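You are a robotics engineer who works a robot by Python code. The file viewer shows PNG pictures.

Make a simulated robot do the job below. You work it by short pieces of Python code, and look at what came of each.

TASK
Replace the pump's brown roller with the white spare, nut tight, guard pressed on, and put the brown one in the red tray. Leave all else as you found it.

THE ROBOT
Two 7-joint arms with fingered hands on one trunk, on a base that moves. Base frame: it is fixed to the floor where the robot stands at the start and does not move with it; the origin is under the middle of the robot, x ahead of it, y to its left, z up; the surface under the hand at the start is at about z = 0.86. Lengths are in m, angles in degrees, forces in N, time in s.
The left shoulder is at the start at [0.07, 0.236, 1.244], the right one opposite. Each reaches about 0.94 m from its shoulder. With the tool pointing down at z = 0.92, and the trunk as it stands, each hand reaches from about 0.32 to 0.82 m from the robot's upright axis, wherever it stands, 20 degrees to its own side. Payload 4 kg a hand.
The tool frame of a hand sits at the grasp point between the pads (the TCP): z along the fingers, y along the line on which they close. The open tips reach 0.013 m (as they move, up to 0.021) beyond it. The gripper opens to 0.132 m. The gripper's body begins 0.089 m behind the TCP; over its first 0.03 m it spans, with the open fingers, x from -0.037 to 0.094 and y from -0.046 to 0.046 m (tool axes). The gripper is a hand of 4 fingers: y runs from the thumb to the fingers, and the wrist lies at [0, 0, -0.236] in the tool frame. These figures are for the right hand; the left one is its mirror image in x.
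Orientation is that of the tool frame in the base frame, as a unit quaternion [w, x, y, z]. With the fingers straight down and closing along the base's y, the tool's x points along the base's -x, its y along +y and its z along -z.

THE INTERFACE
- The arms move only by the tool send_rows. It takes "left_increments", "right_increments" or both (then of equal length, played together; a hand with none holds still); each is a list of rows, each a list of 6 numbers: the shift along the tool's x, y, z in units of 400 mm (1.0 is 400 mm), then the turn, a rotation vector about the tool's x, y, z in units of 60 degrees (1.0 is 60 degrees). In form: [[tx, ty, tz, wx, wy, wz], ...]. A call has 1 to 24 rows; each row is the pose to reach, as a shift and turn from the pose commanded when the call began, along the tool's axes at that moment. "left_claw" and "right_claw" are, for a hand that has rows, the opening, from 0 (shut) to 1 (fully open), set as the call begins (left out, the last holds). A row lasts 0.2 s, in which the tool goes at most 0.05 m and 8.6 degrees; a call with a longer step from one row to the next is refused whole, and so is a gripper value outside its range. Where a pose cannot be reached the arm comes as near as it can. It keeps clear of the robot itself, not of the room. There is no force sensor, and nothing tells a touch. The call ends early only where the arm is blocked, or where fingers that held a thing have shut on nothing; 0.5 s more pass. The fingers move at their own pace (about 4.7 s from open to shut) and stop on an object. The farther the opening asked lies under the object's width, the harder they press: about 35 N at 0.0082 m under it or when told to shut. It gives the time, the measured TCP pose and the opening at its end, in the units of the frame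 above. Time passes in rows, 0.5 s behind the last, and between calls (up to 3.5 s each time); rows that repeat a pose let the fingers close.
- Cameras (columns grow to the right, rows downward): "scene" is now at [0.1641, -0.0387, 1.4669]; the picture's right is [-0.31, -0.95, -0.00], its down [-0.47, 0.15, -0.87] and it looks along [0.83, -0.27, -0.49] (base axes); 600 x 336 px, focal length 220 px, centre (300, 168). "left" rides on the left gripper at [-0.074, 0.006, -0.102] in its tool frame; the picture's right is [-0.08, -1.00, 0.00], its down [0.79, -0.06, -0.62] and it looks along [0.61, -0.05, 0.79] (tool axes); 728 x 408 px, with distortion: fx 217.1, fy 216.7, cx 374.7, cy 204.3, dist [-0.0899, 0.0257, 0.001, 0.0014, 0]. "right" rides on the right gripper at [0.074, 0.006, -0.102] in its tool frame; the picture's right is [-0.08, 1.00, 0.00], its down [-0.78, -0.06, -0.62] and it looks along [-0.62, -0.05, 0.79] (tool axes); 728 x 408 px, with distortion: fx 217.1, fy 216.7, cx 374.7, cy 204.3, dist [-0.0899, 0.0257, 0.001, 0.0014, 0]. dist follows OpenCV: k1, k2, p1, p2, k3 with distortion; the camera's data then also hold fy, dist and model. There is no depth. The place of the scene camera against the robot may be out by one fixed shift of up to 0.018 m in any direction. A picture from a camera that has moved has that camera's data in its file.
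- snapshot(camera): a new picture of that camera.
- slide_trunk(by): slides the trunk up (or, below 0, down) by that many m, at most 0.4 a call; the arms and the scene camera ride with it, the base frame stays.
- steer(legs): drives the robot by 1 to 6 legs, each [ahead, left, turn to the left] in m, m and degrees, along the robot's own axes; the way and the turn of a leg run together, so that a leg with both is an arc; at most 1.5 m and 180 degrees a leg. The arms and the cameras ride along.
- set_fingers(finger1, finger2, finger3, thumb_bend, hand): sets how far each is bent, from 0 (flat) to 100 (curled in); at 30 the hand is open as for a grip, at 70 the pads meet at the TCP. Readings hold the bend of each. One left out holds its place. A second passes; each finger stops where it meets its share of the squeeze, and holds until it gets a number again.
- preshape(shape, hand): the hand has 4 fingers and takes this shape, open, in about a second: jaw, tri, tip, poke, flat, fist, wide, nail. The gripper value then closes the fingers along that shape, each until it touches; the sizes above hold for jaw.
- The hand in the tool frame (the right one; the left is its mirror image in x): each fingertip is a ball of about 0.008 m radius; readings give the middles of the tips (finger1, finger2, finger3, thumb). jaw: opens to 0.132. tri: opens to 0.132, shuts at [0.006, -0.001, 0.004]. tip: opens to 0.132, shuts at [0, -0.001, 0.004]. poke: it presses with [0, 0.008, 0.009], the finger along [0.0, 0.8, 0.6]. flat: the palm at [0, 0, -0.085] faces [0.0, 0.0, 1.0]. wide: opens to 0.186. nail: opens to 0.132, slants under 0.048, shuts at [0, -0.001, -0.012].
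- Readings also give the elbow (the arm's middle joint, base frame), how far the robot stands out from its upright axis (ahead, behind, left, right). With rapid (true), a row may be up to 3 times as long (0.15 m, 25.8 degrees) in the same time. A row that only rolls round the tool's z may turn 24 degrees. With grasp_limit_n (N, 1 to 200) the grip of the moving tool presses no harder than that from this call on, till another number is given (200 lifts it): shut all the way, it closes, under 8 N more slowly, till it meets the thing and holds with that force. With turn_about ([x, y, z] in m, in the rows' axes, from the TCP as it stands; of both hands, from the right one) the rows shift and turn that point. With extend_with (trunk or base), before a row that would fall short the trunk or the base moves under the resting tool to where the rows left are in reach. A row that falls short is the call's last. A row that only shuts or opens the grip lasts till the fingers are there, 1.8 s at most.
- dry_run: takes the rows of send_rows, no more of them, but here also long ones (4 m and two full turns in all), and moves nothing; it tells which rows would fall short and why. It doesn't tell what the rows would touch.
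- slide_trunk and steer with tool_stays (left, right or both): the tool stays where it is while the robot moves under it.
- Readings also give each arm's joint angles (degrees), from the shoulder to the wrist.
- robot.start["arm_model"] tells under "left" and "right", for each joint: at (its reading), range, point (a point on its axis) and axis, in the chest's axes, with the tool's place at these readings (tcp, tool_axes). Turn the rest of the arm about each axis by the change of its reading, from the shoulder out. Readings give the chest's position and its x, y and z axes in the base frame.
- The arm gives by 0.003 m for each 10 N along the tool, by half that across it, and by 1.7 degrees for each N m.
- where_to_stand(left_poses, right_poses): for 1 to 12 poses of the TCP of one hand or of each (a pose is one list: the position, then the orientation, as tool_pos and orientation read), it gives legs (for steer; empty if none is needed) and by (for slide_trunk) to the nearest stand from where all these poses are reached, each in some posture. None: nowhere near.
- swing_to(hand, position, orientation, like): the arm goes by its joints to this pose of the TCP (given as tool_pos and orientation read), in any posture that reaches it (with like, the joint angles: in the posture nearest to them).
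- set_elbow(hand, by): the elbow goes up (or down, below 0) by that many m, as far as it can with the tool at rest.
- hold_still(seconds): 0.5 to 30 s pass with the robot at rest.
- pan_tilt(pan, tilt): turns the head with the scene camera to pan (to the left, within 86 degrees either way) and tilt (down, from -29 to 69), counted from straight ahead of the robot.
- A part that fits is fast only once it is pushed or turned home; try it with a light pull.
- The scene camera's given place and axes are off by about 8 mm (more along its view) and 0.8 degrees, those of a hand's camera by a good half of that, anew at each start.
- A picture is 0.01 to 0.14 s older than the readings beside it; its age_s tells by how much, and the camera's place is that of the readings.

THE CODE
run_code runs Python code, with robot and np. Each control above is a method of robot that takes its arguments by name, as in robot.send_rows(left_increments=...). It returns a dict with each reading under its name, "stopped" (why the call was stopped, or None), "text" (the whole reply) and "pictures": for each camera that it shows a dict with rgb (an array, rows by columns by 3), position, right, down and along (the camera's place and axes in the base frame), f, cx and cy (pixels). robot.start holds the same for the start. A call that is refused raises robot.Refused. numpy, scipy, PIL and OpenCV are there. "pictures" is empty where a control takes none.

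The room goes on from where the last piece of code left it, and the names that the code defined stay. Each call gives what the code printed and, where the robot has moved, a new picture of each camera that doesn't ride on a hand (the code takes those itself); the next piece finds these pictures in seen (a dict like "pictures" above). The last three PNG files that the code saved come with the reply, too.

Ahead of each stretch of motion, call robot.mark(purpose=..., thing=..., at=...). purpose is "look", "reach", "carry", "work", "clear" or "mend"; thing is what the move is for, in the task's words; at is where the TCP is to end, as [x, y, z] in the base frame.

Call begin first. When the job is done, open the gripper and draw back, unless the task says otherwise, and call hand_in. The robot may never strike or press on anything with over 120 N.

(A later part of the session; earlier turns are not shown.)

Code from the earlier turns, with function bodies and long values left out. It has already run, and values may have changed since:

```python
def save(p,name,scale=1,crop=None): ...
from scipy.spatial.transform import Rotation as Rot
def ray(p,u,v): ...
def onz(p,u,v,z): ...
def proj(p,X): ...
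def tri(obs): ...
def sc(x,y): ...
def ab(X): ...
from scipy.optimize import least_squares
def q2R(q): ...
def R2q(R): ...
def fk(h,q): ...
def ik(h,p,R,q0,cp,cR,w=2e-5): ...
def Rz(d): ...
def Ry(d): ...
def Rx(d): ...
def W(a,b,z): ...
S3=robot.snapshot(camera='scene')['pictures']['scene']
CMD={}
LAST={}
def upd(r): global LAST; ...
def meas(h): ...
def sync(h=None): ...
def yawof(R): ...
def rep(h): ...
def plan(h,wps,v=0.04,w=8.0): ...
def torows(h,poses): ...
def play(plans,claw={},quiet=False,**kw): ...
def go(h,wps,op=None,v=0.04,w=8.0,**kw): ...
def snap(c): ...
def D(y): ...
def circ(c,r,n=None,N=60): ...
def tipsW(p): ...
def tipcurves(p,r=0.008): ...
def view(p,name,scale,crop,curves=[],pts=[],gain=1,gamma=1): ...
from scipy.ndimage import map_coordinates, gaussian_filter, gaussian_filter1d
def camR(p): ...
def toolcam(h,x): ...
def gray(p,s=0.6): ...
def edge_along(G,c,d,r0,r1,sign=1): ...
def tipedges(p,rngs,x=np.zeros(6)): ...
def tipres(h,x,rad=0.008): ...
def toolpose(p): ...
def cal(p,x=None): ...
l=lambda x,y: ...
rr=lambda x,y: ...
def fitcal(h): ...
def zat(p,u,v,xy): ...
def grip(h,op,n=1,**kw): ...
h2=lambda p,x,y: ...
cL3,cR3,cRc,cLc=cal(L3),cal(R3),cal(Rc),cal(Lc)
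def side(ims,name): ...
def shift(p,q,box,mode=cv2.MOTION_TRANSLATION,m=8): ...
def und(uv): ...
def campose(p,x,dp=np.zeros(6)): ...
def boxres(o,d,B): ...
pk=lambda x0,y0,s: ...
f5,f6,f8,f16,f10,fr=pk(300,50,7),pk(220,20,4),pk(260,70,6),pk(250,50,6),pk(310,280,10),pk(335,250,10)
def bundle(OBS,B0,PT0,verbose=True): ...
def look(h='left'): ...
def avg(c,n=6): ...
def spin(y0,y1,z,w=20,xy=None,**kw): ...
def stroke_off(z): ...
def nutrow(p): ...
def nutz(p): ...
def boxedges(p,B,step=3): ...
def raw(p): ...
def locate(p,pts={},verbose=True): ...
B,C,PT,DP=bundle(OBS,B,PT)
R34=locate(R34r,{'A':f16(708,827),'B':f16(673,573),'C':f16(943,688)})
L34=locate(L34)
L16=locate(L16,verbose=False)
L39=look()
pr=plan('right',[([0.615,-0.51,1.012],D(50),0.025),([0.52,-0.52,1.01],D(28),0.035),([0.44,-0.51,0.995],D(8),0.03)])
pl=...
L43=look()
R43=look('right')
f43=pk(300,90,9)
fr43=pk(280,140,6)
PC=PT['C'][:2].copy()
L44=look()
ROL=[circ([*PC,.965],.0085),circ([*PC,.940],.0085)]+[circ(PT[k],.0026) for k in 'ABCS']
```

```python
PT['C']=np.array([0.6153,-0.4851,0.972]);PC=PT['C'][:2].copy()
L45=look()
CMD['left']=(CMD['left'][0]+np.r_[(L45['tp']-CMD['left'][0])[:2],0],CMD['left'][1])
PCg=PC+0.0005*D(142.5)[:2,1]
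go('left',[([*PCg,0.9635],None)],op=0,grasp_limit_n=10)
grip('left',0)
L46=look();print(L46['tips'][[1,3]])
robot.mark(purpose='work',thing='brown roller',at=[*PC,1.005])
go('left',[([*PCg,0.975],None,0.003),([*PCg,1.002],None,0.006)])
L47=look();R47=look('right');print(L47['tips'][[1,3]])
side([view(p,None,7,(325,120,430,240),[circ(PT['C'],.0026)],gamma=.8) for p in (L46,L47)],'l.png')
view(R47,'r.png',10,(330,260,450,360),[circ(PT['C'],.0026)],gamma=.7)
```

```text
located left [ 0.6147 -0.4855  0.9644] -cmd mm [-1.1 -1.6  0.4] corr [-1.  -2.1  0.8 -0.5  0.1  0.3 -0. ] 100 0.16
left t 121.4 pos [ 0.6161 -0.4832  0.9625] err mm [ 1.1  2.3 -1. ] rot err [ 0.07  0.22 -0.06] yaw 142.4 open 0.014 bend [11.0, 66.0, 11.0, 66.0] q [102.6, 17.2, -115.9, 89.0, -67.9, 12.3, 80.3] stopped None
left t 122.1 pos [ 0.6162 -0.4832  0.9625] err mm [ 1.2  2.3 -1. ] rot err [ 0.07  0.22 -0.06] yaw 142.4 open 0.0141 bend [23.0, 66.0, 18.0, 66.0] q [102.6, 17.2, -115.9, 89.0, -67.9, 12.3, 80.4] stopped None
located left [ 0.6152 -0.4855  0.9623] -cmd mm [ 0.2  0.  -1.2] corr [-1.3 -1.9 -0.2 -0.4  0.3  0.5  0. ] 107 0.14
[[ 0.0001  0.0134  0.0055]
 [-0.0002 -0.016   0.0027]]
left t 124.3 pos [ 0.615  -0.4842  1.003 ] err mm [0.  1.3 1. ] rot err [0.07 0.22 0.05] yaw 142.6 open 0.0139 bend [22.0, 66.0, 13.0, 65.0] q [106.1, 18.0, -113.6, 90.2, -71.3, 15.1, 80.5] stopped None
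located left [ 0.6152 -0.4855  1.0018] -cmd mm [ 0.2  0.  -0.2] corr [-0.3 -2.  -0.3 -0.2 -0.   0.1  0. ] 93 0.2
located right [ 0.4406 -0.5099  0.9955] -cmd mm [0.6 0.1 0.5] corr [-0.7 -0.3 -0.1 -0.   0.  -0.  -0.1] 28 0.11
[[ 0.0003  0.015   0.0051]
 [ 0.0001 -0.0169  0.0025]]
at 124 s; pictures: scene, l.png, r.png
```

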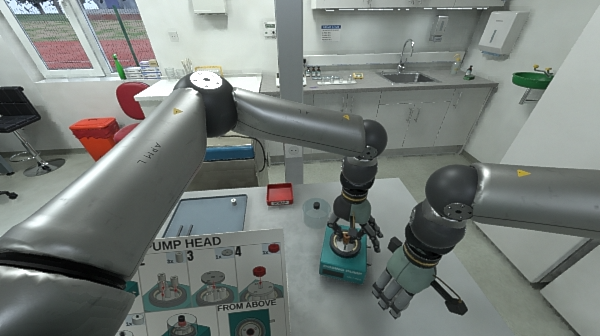

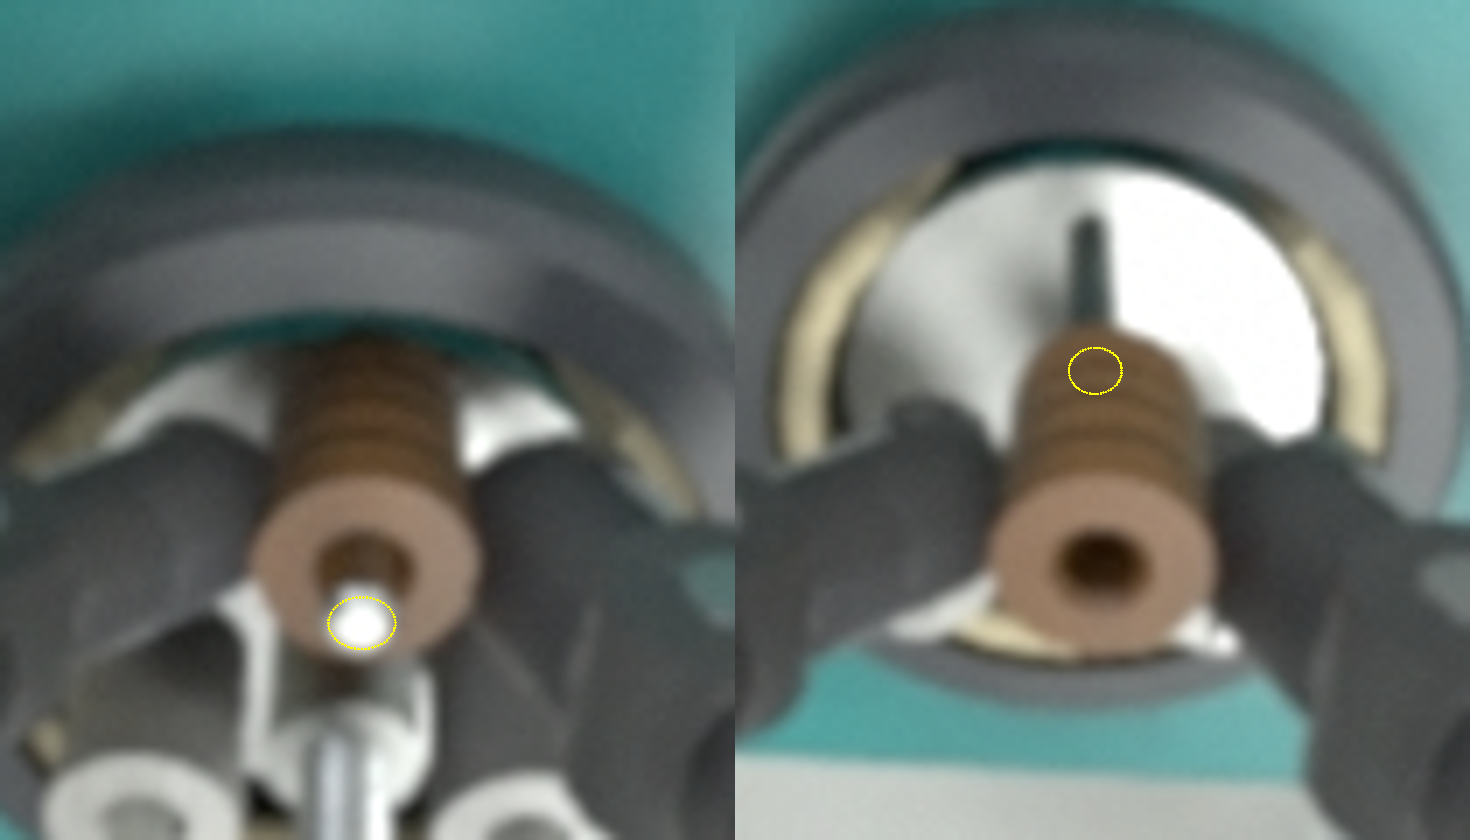

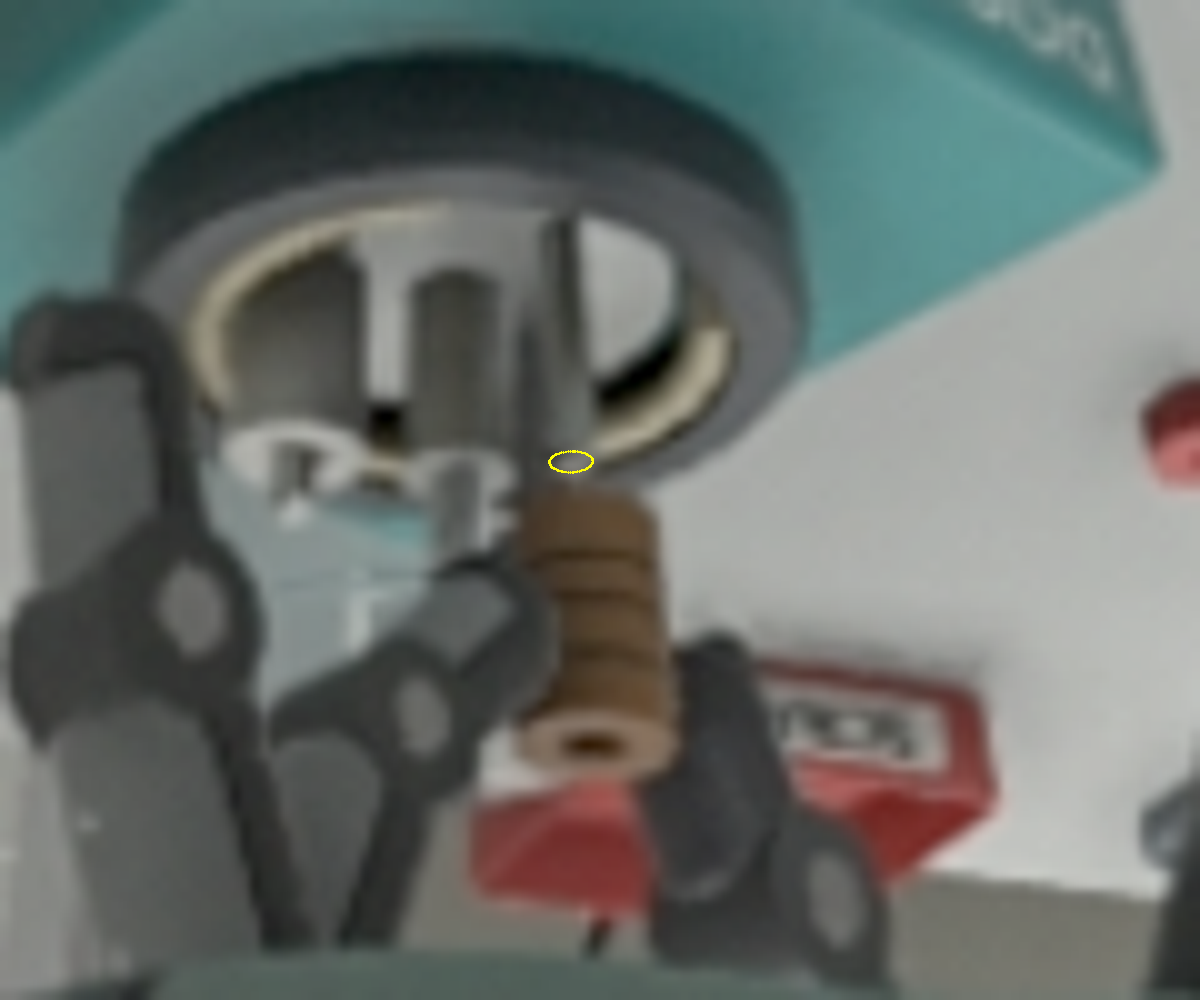

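```python
frc=pk(330,160,6);f47=pk(330,260,10)
TR={}
for n,o in dict(FL=[h2(L34,1176,645),h2(L39,1117,577),(cRc,*frc(645,903))],NL=[h2(L34,1108,572),(cRc,*frc(716,805)),(R47,*f47(992,798))],NR=[h2(L34,889,665),h2(L39,867,591),(cRc,*frc(518,790))],FR=[(cRc,*frc(463,885)),(R47,*f47(478,892)),(S3,160+835/7-.5,170+76/7-.5)]).items():
    X,e=tri(o);TR[n]=X;print(n,X,ab(X),e)
X,e=tri([h2(L39,1450,337),(S3,160+425/7-.5,170+200/7-.5)]);print('spare top',X,ab(X),e)
print('finger2 DIP',tri([(R47,*f47(420,716))]+[(L47,311,192)])[0]@np.eye(3))
X,e=tri([(R47,*f47(420,716)),(L47,315,192)]);print(L47['tR'].T@(X-L47['tp']),e)
cp=np.array(LAST['chest position']);cR=np.array(LAST['chest axes']).T
def tilt(deg,dirdeg): 
    a=np.radians(dirdeg);return Rot.from_rotvec(np.radians(deg)*np.array([np.sin(a),-np.cos(a),0])).as_matrix()
for tl,dr,yaw in [(10,-30,160),(14,-30,160),(14,-50,160),(14,-30,205),(15,-30,250)]:
    Rr=tilt(tl,dr)@D(yaw);q,e,pts=ik('left',W(1.055,-.087,.887),Rr,LAST['left_joint angles'],cp,cR)
    print(tl,dr,yaw,Rr[:,2],Rr[:,1],q.round(),round(e,4),[ab(x).round(3) for x in pts[3:6]])
view(L47,'l.png',2,(0,0,728,408))
```

```text
FL [ 1.0451 -0.3661  0.8934] [ 1.1069 -0.0329  0.8934] [0.0016, 0.0019, 0.0014]
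NL [ 0.9601 -0.3377  0.8862] [ 1.0173 -0.0316  0.8862] [0.0023, 0.0024, 0.0017]
NR [ 0.9273 -0.4422  0.8882] [ 1.0176 -0.1412  0.8882] [0.002, 0.0018, 0.0004]
FR [ 1.0143 -0.4694  0.8929] [ 1.1087 -0.1407  0.8929] [0.0012, 0.0016, 0.0008]
spare top [ 1.0164 -0.2159  0.8849] [1.0341 0.1016 0.8849] [0.0034, 0.0034]
finger2 DIP [ 0.5865 -0.5051  1.0137]
[-0.0098  0.0316 -0.0108] [0.0004, 0.0004]
10 -30 160 [ 0.1504 -0.0868 -0.9848] [-0.3443 -0.9384  0.0302] [  86.   16. -147.   24.  -43.   41.   60.] 0.0001 [array([0.713, 0.002, 1.262]), array([ 0.96 , -0.1  ,  1.171]), array([ 1.015, -0.078,  1.12 ])]
14 -30 160 [ 0.2095 -0.121  -0.9703] [-0.3465 -0.9371  0.042 ] [  90.   22. -138.   37.  -44.   26.   59.] 0.0 [array([0.722, 0.033, 1.287]), array([ 0.953, -0.088,  1.178]), array([ 0.999, -0.075,  1.116])]
14 -50 160 [ 0.1555 -0.1853 -0.9703] [-0.3516 -0.9283  0.121 ] [  89.   25. -137.   36.  -42.   30.   58.] 0.0 [array([0.724, 0.046, 1.285]), array([ 0.959, -0.067,  1.178]), array([ 1.007, -0.056,  1.116])]
14 -30 205 [ 0.2095 -0.121  -0.9703] [ 0.4015 -0.8941  0.1982] [  86.   22. -127.   31.  -52.   22.   93.] 0.0 [array([0.72 , 0.03 , 1.271]), array([ 0.96 , -0.089,  1.183]), array([ 0.999, -0.075,  1.116])]
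15 -30 250 [ 0.2241 -0.1294 -0.9659] [ 0.9106 -0.3252  0.2549] [  83.   24. -111.   28.  -59.   11.  128.] 0.0 [array([0.72 , 0.035, 1.26 ]), array([ 0.967, -0.081,  1.188]), array([ 0.995, -0.074,  1.115])]
at 124 s; pictures: l.png
```

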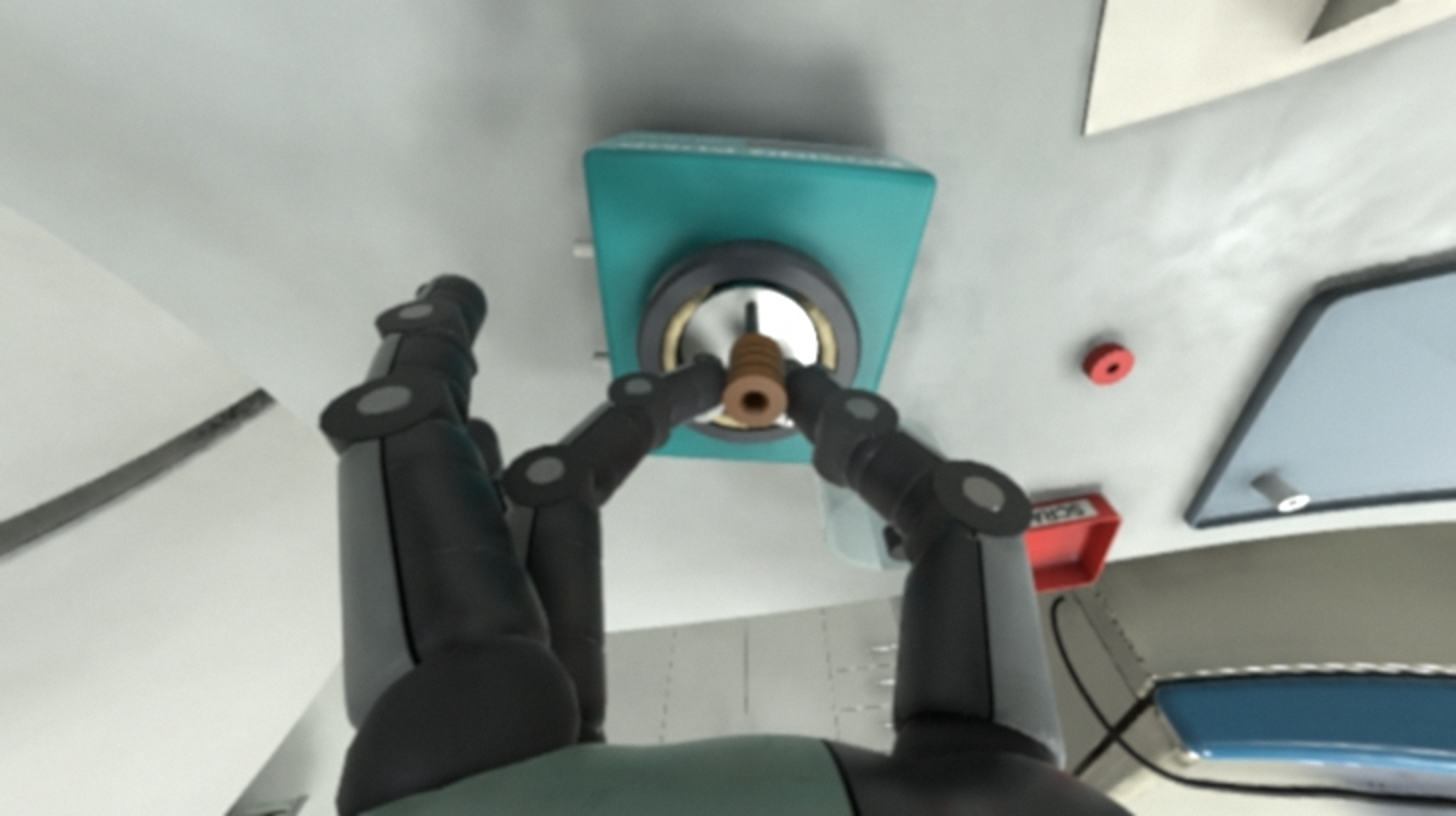

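```python
RT=tilt(12,-40)@D(162);TP=W(1.054,-.088,.887)
robot.mark(purpose='carry',thing='brown roller',at=list(TP))
go('left',[([*PCg,1.02],None,0.018),(W(.80,-.25,1.035),tilt(2,-40)@D(146),0.037),(W(.92,-.16,1.02),tilt(7,-40)@D(154)),(W(1.02,-.10,.98),tilt(12,-40)@D(160)),(W(1.054,-.088,.93),RT,0.025)])
L48=cal(snap('left'));print(L48['tp'],LAST['chest position'])
rim=[np.linspace(TR[a],TR[b],30) for a,b in (('FL','NL'),('NL','NR'),('NR','FR'),('FR','FL'))]
view(L48,'l.png',2,(0,0,728,408),rim)
```

```text
left t 128.4 pos [ 0.9786 -0.3997  0.9297] err mm [ 0.5  2.9 -0.3] rot err [0.21 0.05 0.21] yaw 162.2 open 0.014 bend [20.0, 66.0, 11.0, 65.0] q [92.0, 24.6, -128.8, 34.8, -55.1, 26.2, 50.5] stopped None
[ 0.9782 -0.3999  0.9281] [0.1726, -0.142, 1.3134]
at 128 s; pictures: scene, l.png
```

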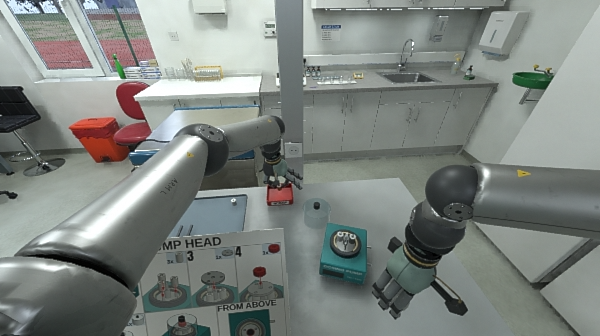

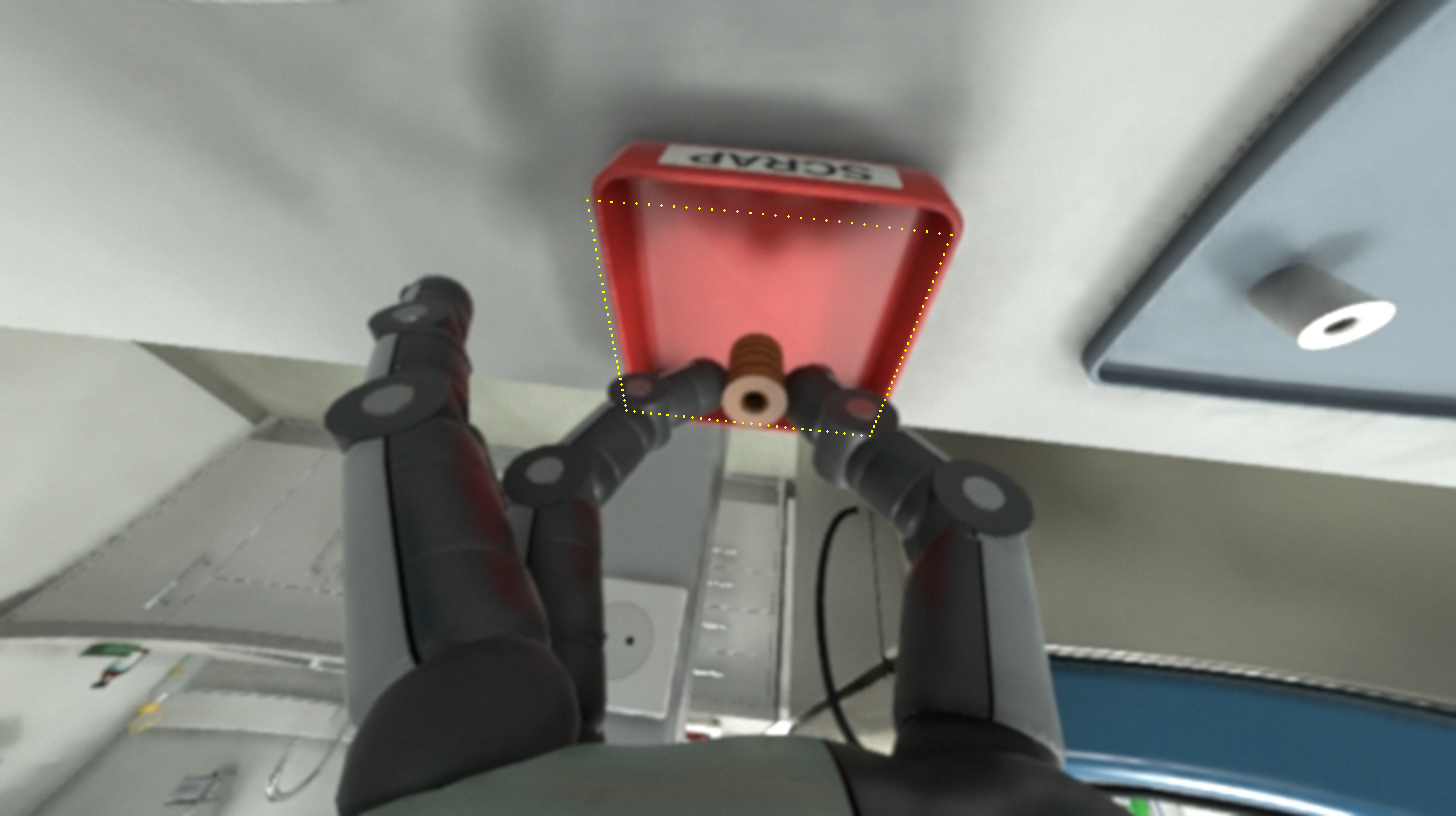

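```python
X,e=tri([h2(L48,1343,325),h2(L47,1292,503),h2(L39,1456,338)]);print('spare',X,ab(X),e)
X,e=tri([h2(L48,1343,325),h2(L47,1292,503)]);print('spare',X,ab(X),e);SP=X
TP=W(1.054,-.090,.8875)
go('left',[(TP+[0,0,.012],None,0.011),(TP,None,0.004)])
L49=cal(snap('left'));print(L49['tp'])
robot.mark(purpose='clear',thing='brown roller',at=list(TP+[0,0,.06]))
grip('left',0.034,n=7)
L50=cal(snap('left'));print(L50['tp'],L50['tips'][[1,3]])
side([view(p,None,3,(230,60,500,280)) for p in (L49,L50)],'l.png')
```

```text
spare [ 1.0064 -0.2196  0.893 ] [1.0256 0.095  0.893 ] [0.0011, 0.0012, 0.0011]
spare [ 1.0093 -0.2167  0.8912] [1.0276 0.0986 0.8912] [0.0004, 0.0004]
left t 130.2 pos [ 0.9778 -0.4028  0.887 ] err mm [ 0.4  1.7 -0.5] rot err [0.21 0.05 0.21] yaw 162.2 open 0.0141 bend [20.0, 66.0, 11.0, 65.0] q [85.8, 20.9, -130.5, 26.9, -51.2, 29.1, 50.8] stopped None
[ 0.9783 -0.4036  0.8874]
left t 132.7 pos [ 0.9784 -0.4034  0.8865] err mm [ 1.   1.1 -1. ] rot err [0.22 0.16 0.2 ] yaw 162.2 open 0.0342 bend [2.0, 60.0, 7.0, 60.0] q [85.7, 20.6, -130.9, 26.3, -51.1, 29.6, 50.9] stopped None
[ 0.9781 -0.4038  0.8858] [[ 0.0002  0.0253  0.0047]
 [ 0.0001 -0.0268  0.0034]]
at 133 s; pictures: scene, l.png
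```

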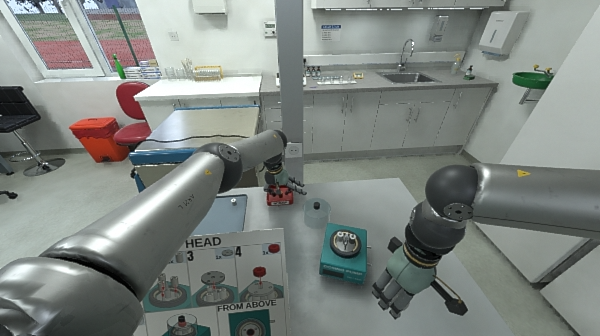

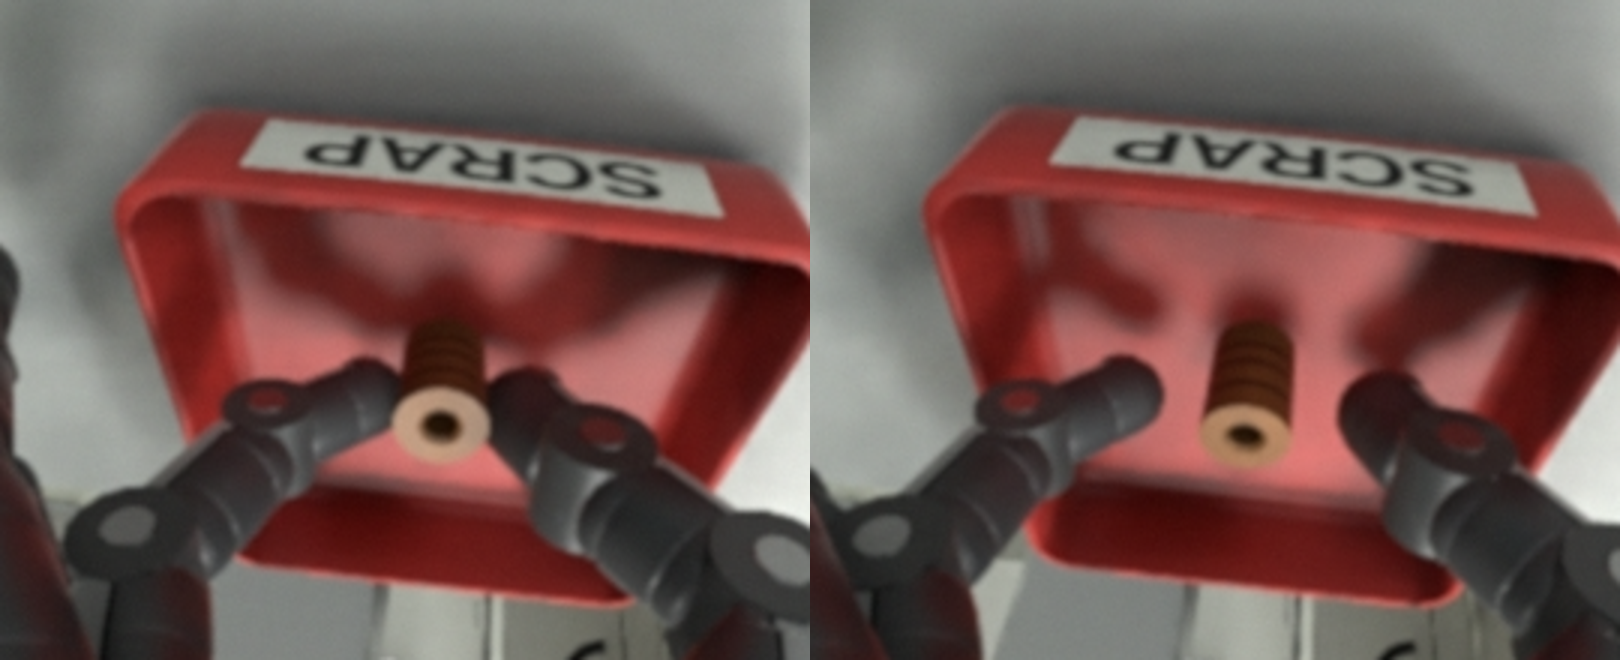

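```python
RSP=tilt(4,-37.5)@D(142.5)
for z in (.889,.93): print(ik('left',[SP[0],SP[1],z],RSP,LAST['left_joint angles'],cp,cR)[:2])
robot.mark(purpose='reach',thing='white spare',at=[SP[0],SP[1],0.889])
go('left',[(TP+[0,0,.02],None,0.01),(W(1.04,-.075,.95),tilt(11,-40)@D(160),0.025),(W(1.02,.03,.96),tilt(6,-38)@D(148),0.036),([SP[0],SP[1],.93],RSP,0.025)],op=0.036)
```

```text
(array([  92.8187,   39.1403, -141.0421,   41.2725,  -49.609 ,   34.7373,
         24.7969]), np.float64(5.915638638214075e-06))
(array([  98.813 ,   40.6859, -141.5467,   45.1881,  -54.0056,   34.1179,
         23.2206]), np.float64(7.097502518421941e-06))
left t 135.6 pos [ 1.0105 -0.2139  0.9291] err mm [ 1.2  2.8 -0.9] rot err [0.1  0.22 0.05] yaw 142.6 open 0.036 bend [2.0, 59.0, 7.0, 59.0] q [93.0, 42.2, -125.2, 38.5, -65.2, 26.2, 11.4] stopped None
at 136 s; pictures: scene
```

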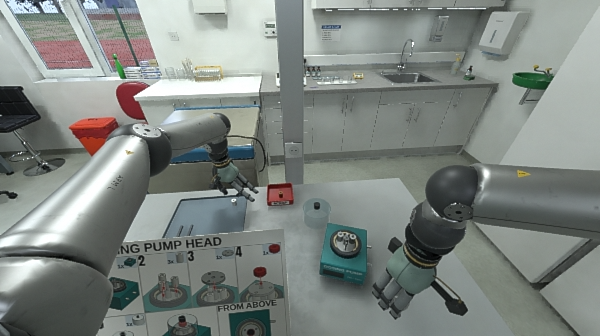

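```python
L51=cal(snap('left'));print(L51['tp'],(L51['tp']-CMD['left'][0])*1000)
view(L51,'l.png',10,(320,120,440,220),[circ(SP,.009),circ(SP-[0,0,.025],.009)])
view(L51,'l2.png',2,(0,0,728,408))
```

```text
[ 1.009  -0.2144  0.9289] [-0.2872  2.345  -1.0534]
at 136 s; pictures: l.png, l2.png
```

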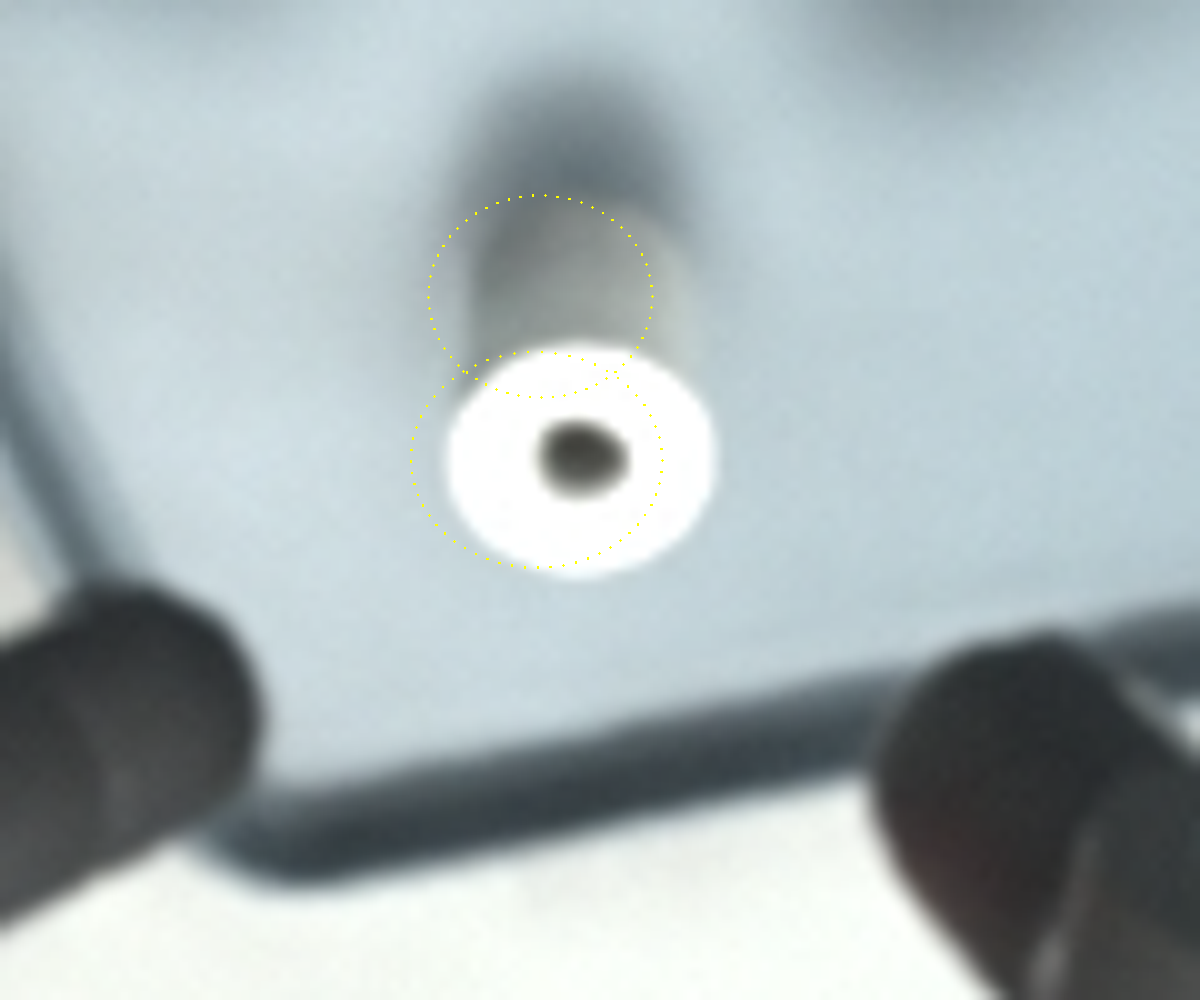

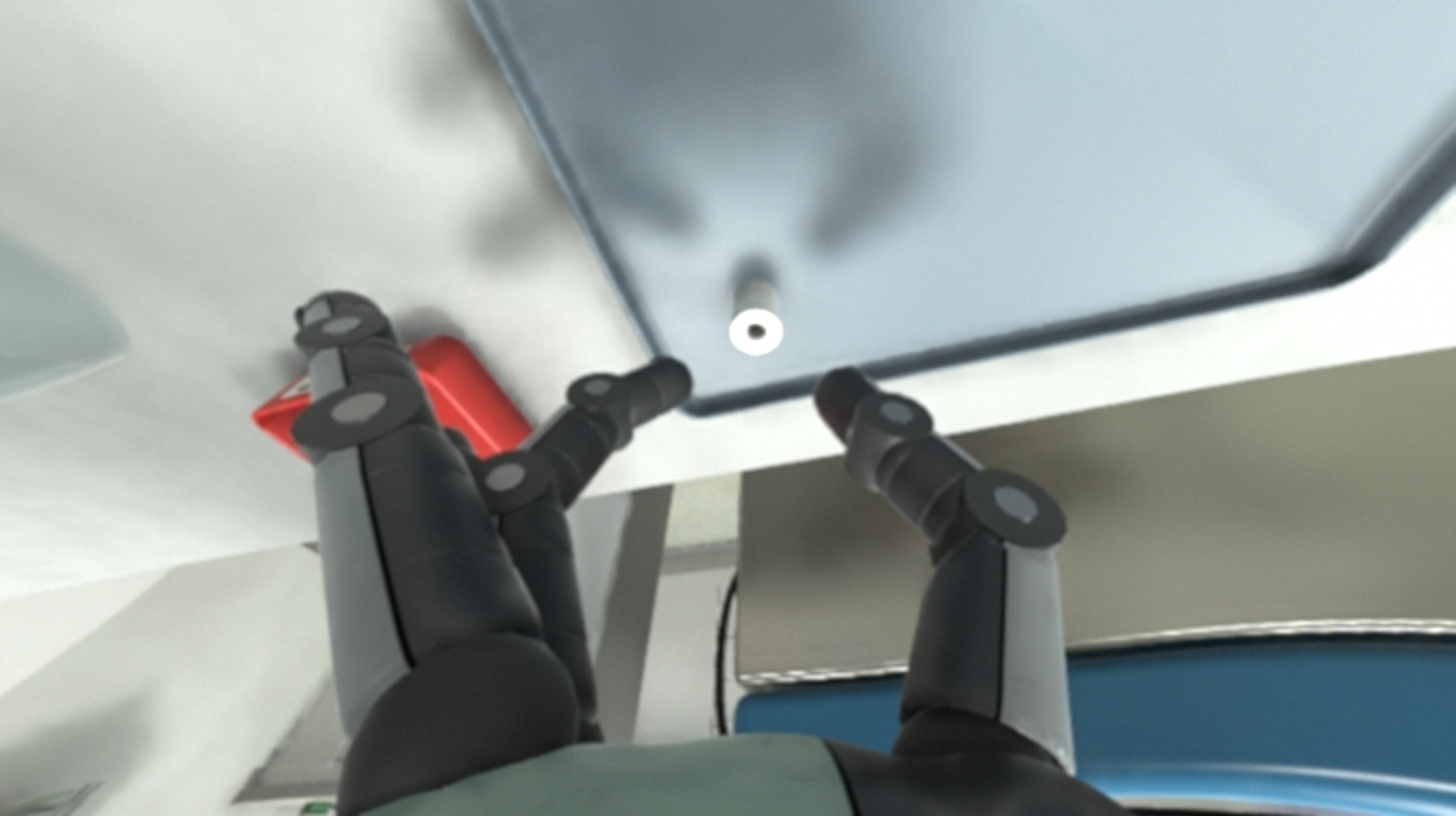

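```python
f51=pk(320,120,10)
X,e=tri([h2(L48,1343,325),(L51,*f51(582,460))]);print(X,e);SP=X
X2,e=tri([h2(L48,1343,325),(L51,*f51(582,460)),h2(L47,1292,503),h2(L39,1456,338)]);print(X2,e)
off=(L51['tp']-CMD['left'][0])
tgt=SP+0.0008*RSP[:,1]-0.004*np.r_[RSP[:2,2],0]+[0,0,-0.002]-off;print(tgt)
go('left',[(tgt+[0,0,.016],None,0.012),(tgt,None,0.004)],op=0.032)
```

```text
[ 1.0113 -0.2142  0.8898] [0.0002, 0.0002]
[ 1.0111 -0.2164  0.8901] [0.0014, 0.0022, 0.0003, 0.0034]
[ 1.0109 -0.217   0.8888]
left t 137.4 pos [ 1.0105 -0.2146  0.8877] err mm [-0.4  2.4 -1.1] rot err [0.1  0.22 0.05] yaw 142.6 open 0.0318 bend [2.0, 60.0, 2.0, 61.0] q [87.1, 39.5, -125.3, 33.1, -61.0, 28.2, 11.8] stopped None
at 137 s; pictures: scene
```

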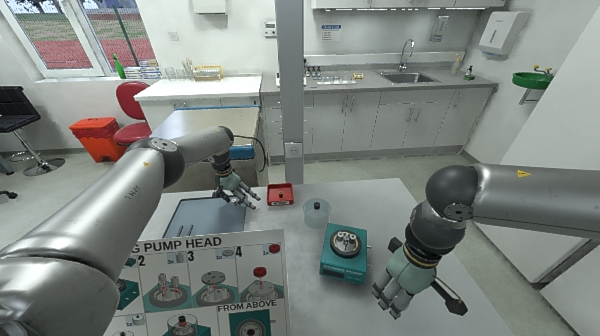

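```python
L52=cal(snap('left'));print(L52['tp'],(L52['tp']-CMD['left'][0])*1000)
view(L52,'l.png',9,(300,120,460,250),[circ(SP,.009),circ(SP-[0,0,.025],.009)]+tipcurves(L52))
```

```text
[ 1.011  -0.214   0.8866] [ 0.1276  3.0149 -2.1784]
at 137 s; pictures: l.png
```

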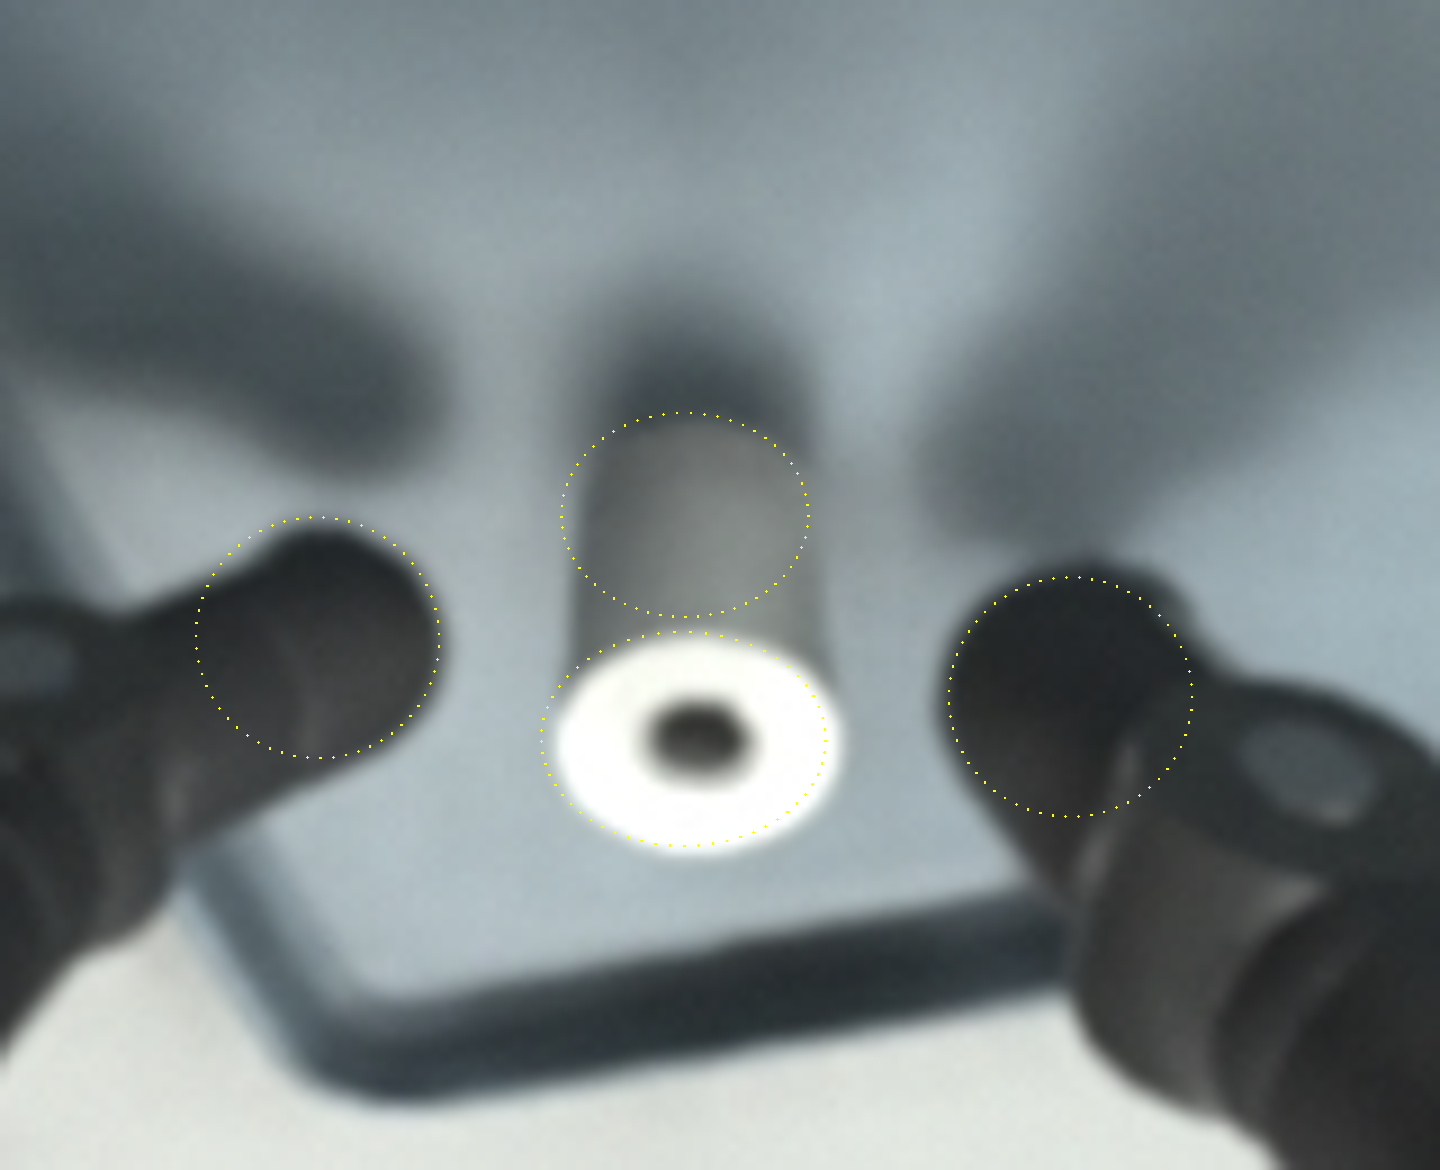

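```python
grip('left',0,grasp_limit_n=10)
L53=cal(snap('left'))
robot.mark(purpose='carry',thing='white spare',at=[*PC,0.963])
go('left',[(tgt+[0,0,.008],None,0.004),(tgt+[-.003,0,.04],None,0.016)])
L54=cal(snap('left'));print(L54['tips'][[1,3]])
side([view(p,None,7,(340,150,415,230)) for p in (L52,L53,L54)],'l.png')
```

```text
left t 139.1 pos [ 1.0105 -0.2147  0.8877] err mm [-0.4  2.3 -1.1] rot err [0.1  0.22 0.05] yaw 142.6 open 0.0159 bend [13.0, 66.0, 13.0, 66.0] q [87.1, 39.6, -125.3, 33.1, -61.0, 28.2, 11.8] stopped None
left t 141.1 pos [ 1.0082 -0.2146  0.9275] err mm [ 0.3  2.4 -1.3] rot err [0.1  0.21 0.01] yaw 142.5 open 0.0158 bend [26.0, 66.0, 26.0, 66.0] q [92.9, 42.8, -123.7, 39.5, -65.8, 24.6, 11.4] stopped None
[[ 0.0001  0.0154  0.004 ]
 [-0.0002 -0.0154  0.0031]]
at 141 s; pictures: scene, l.png
```

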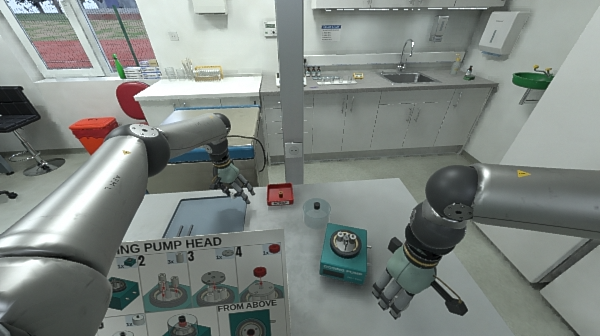

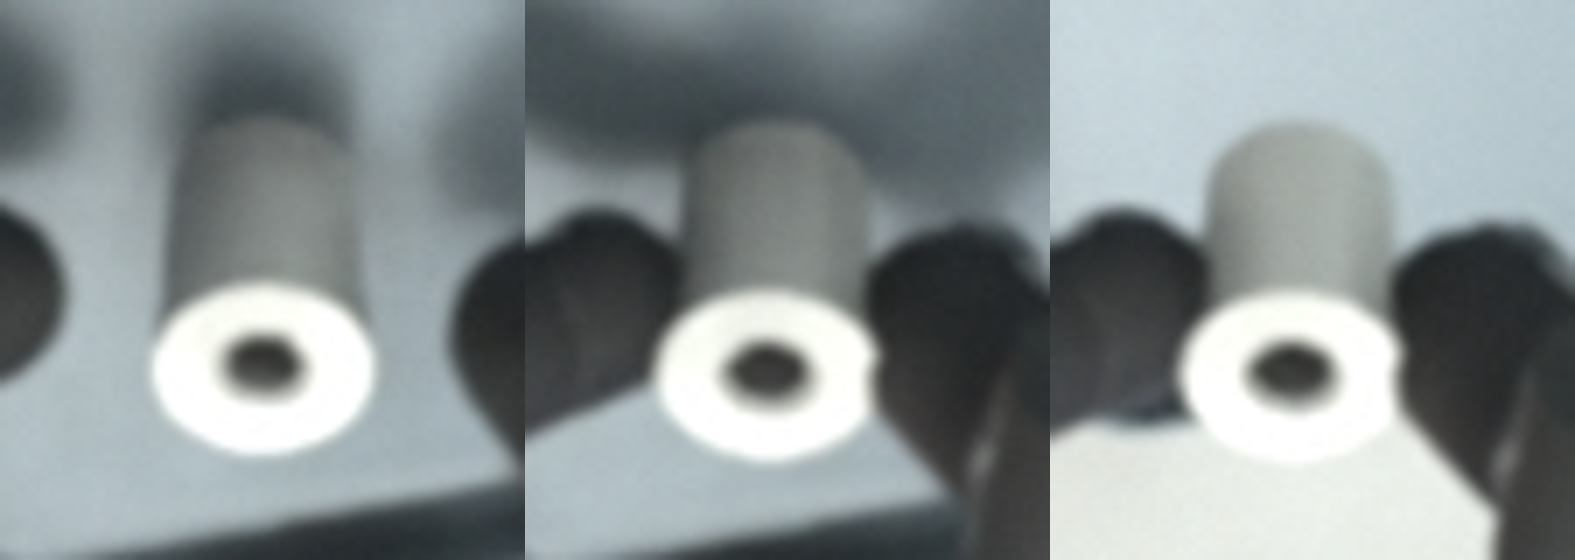

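```python
go('left',[(W(1.0,.07,.98),None,0.033),(W(.93,-.05,1.03),None),(W(.83,-.21,1.035),None),(W(.76,-.26,1.033),None,0.03),([*PCg,1.022],None,0.017),([*PCg,1.004],None,0.009)])
```

```text
left t 145.7 pos [ 0.6153 -0.4835  1.0032] err mm [ 0.3  2.  -0.8] rot err [0.1  0.22 0.05] yaw 142.6 open 0.0158 bend [26.0, 66.0, 26.0, 66.0] q [107.8, 18.5, -114.9, 94.6, -69.2, 11.2, 84.2] stopped None
at 146 s; pictures: scene
```

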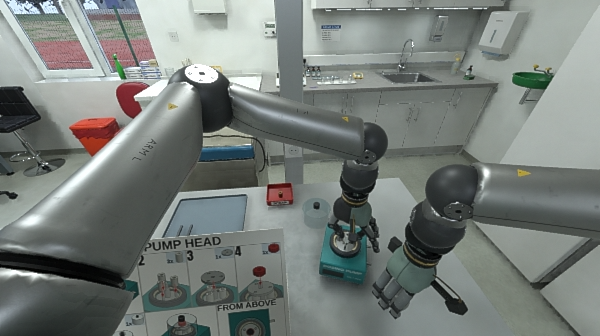

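```python
L55=locate(cal(avg('left')));R55=locate(cal(avg('right')))
top=L55['tp']+[0,0,.003]
CY=[circ(top,.009),circ(top-[0,0,.025],.009),circ(PT['C'],.0026),circ([*PC,.94],.003)]
view(L55,'l.png',10,(325,130,425,230),CY,gamma=.9)
view(R55,'r.png',14,(355,275,425,350),CY,gamma=.7)
```

```text
located left [ 0.6142 -0.4857  1.0033] -cmd mm [-0.8 -0.2 -0.7] corr [-0.7 -1.6  0.4 -0.1  0.1  0.2 -0. ] 93 0.12
located right [ 0.4406 -0.5101  0.9954] -cmd mm [ 0.6 -0.1  0.4] corr [-0.8 -0.4 -0.2 -0.   0.1 -0.1 -0.1] 28 0.1
at 146 s; pictures: l.png, r.png
```

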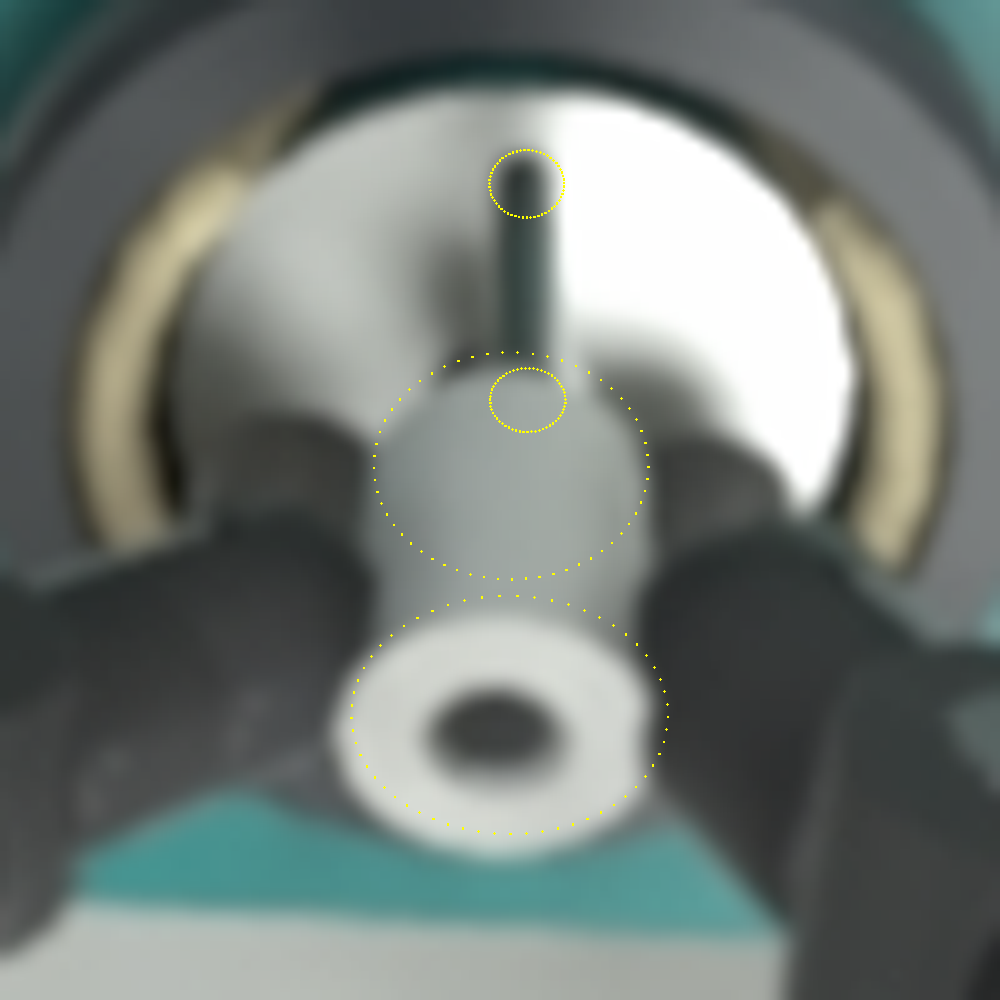

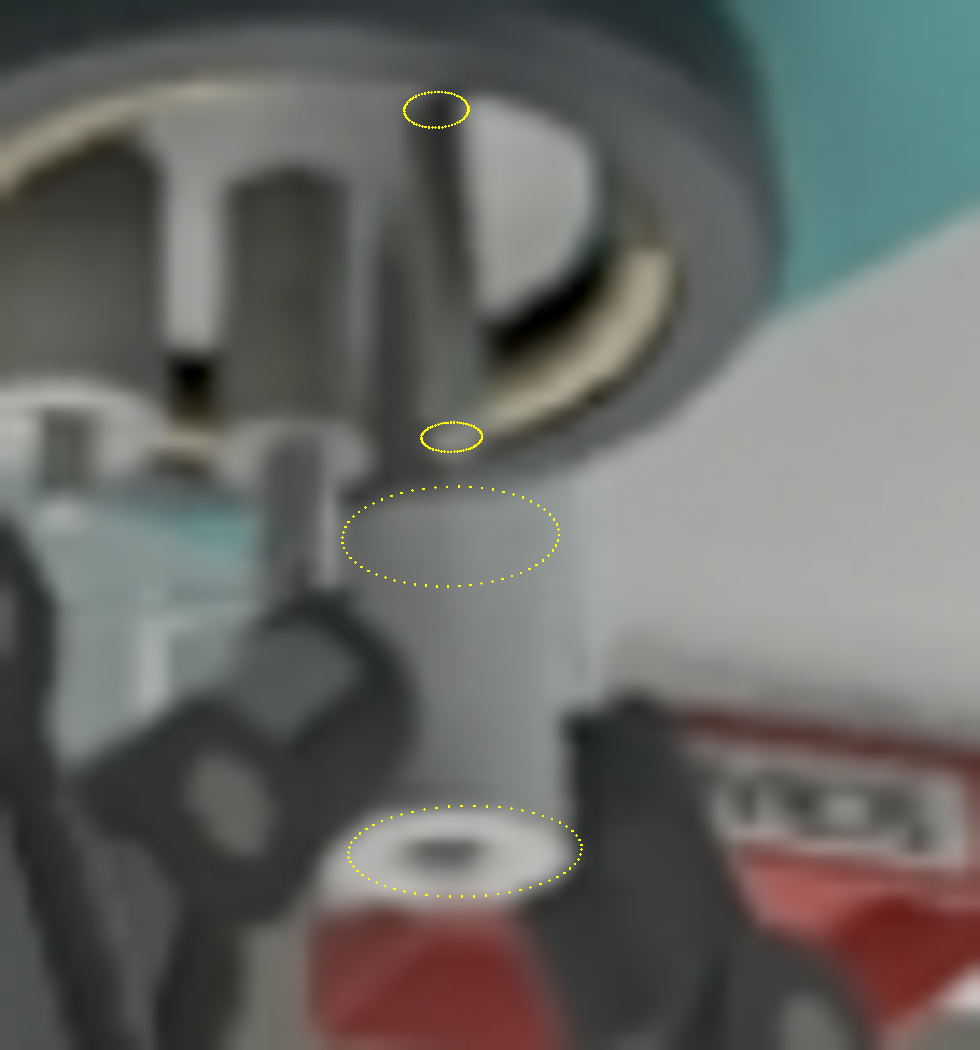

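```python
f55=pk(325,130,10);fr55=pk(355,275,14);f54=pk(340,150,7)
TOP,e=tri([(L55,*f55(496,735)),(R55,*fr55(446,853))]);print('top',TOP,e,(TOP-L55['tp'])*1000)
def arcpts(p,c,r,a0,a1,ch):
    a=np.asarray(p['rgb']).astype(float);G=gaussian_filter(ch(a),0.8);out=[]
    for an in np.radians(np.arange(a0,a1+1,10)):
        q,g=edge_along(G,np.array(c),np.array([np.cos(an),-np.sin(an)]),r-5,r+4);out.append(q)
    return np.array(out)
blue=lambda a:(a[...,2]-a[...,0])/(a.mean(2)+10)
def fitbot(p,pts,z):
    X=np.array([onz(p,*q,z) for q in pts])[:,:2]
    s=least_squares(lambda c:np.linalg.norm(X-c,axis=1)-.009,X.mean(0)+[.004,-.003],loss='soft_l1',f_scale=.0003);return s.x,s.fun.std()
p52=arcpts(L52,f54(265,210),12.5,10,170,blue);p54=arcpts(L54,f54(250,210),12.5,10,170,blue)
z52=L52['tp'][2]+(TOP-L55['tp'])[2]-0.0005
t52=onz(L52,*f54(263,367),z52)
for Lr in (.024,.025,.026):
    b,sd=fitbot(L52,p52,z52-Lr);print(Lr,'standing: bottom-top',(b-t52[:2])*1000,sd)
    b,sd=fitbot(L55,p54,TOP[2]-Lr);print('   held: bottom-top',(b-TOP[:2])*1000,'bottom-pin',(b-PC)*1000,sd)
```

```text
top [ 0.6149 -0.4871  1.0061] [0.0, 0.0] [ 0.6702 -1.3717  2.7934]
0.024 standing: bottom-top [0.232  0.2927] 0.0007291248376043823
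   held: bottom-top [0.4887 0.45  ] bottom-pin [ 0.0676 -1.5467] 0.00024857873027971523
0.025 standing: bottom-top [ 0.7476 -0.0232] 0.0007098740334228865
   held: bottom-top [1.001  0.1113] bottom-pin [ 0.5799 -1.8854] 0.00022585116200775772
0.026 standing: bottom-top [ 1.2635 -0.3387] 0.000690484166353398
   held: bottom-top [ 1.5129 -0.2271] bottom-pin [ 1.0918 -2.2238] 0.00020287369944013266
at 146 s; pictures: none, as the robot has not moved
```

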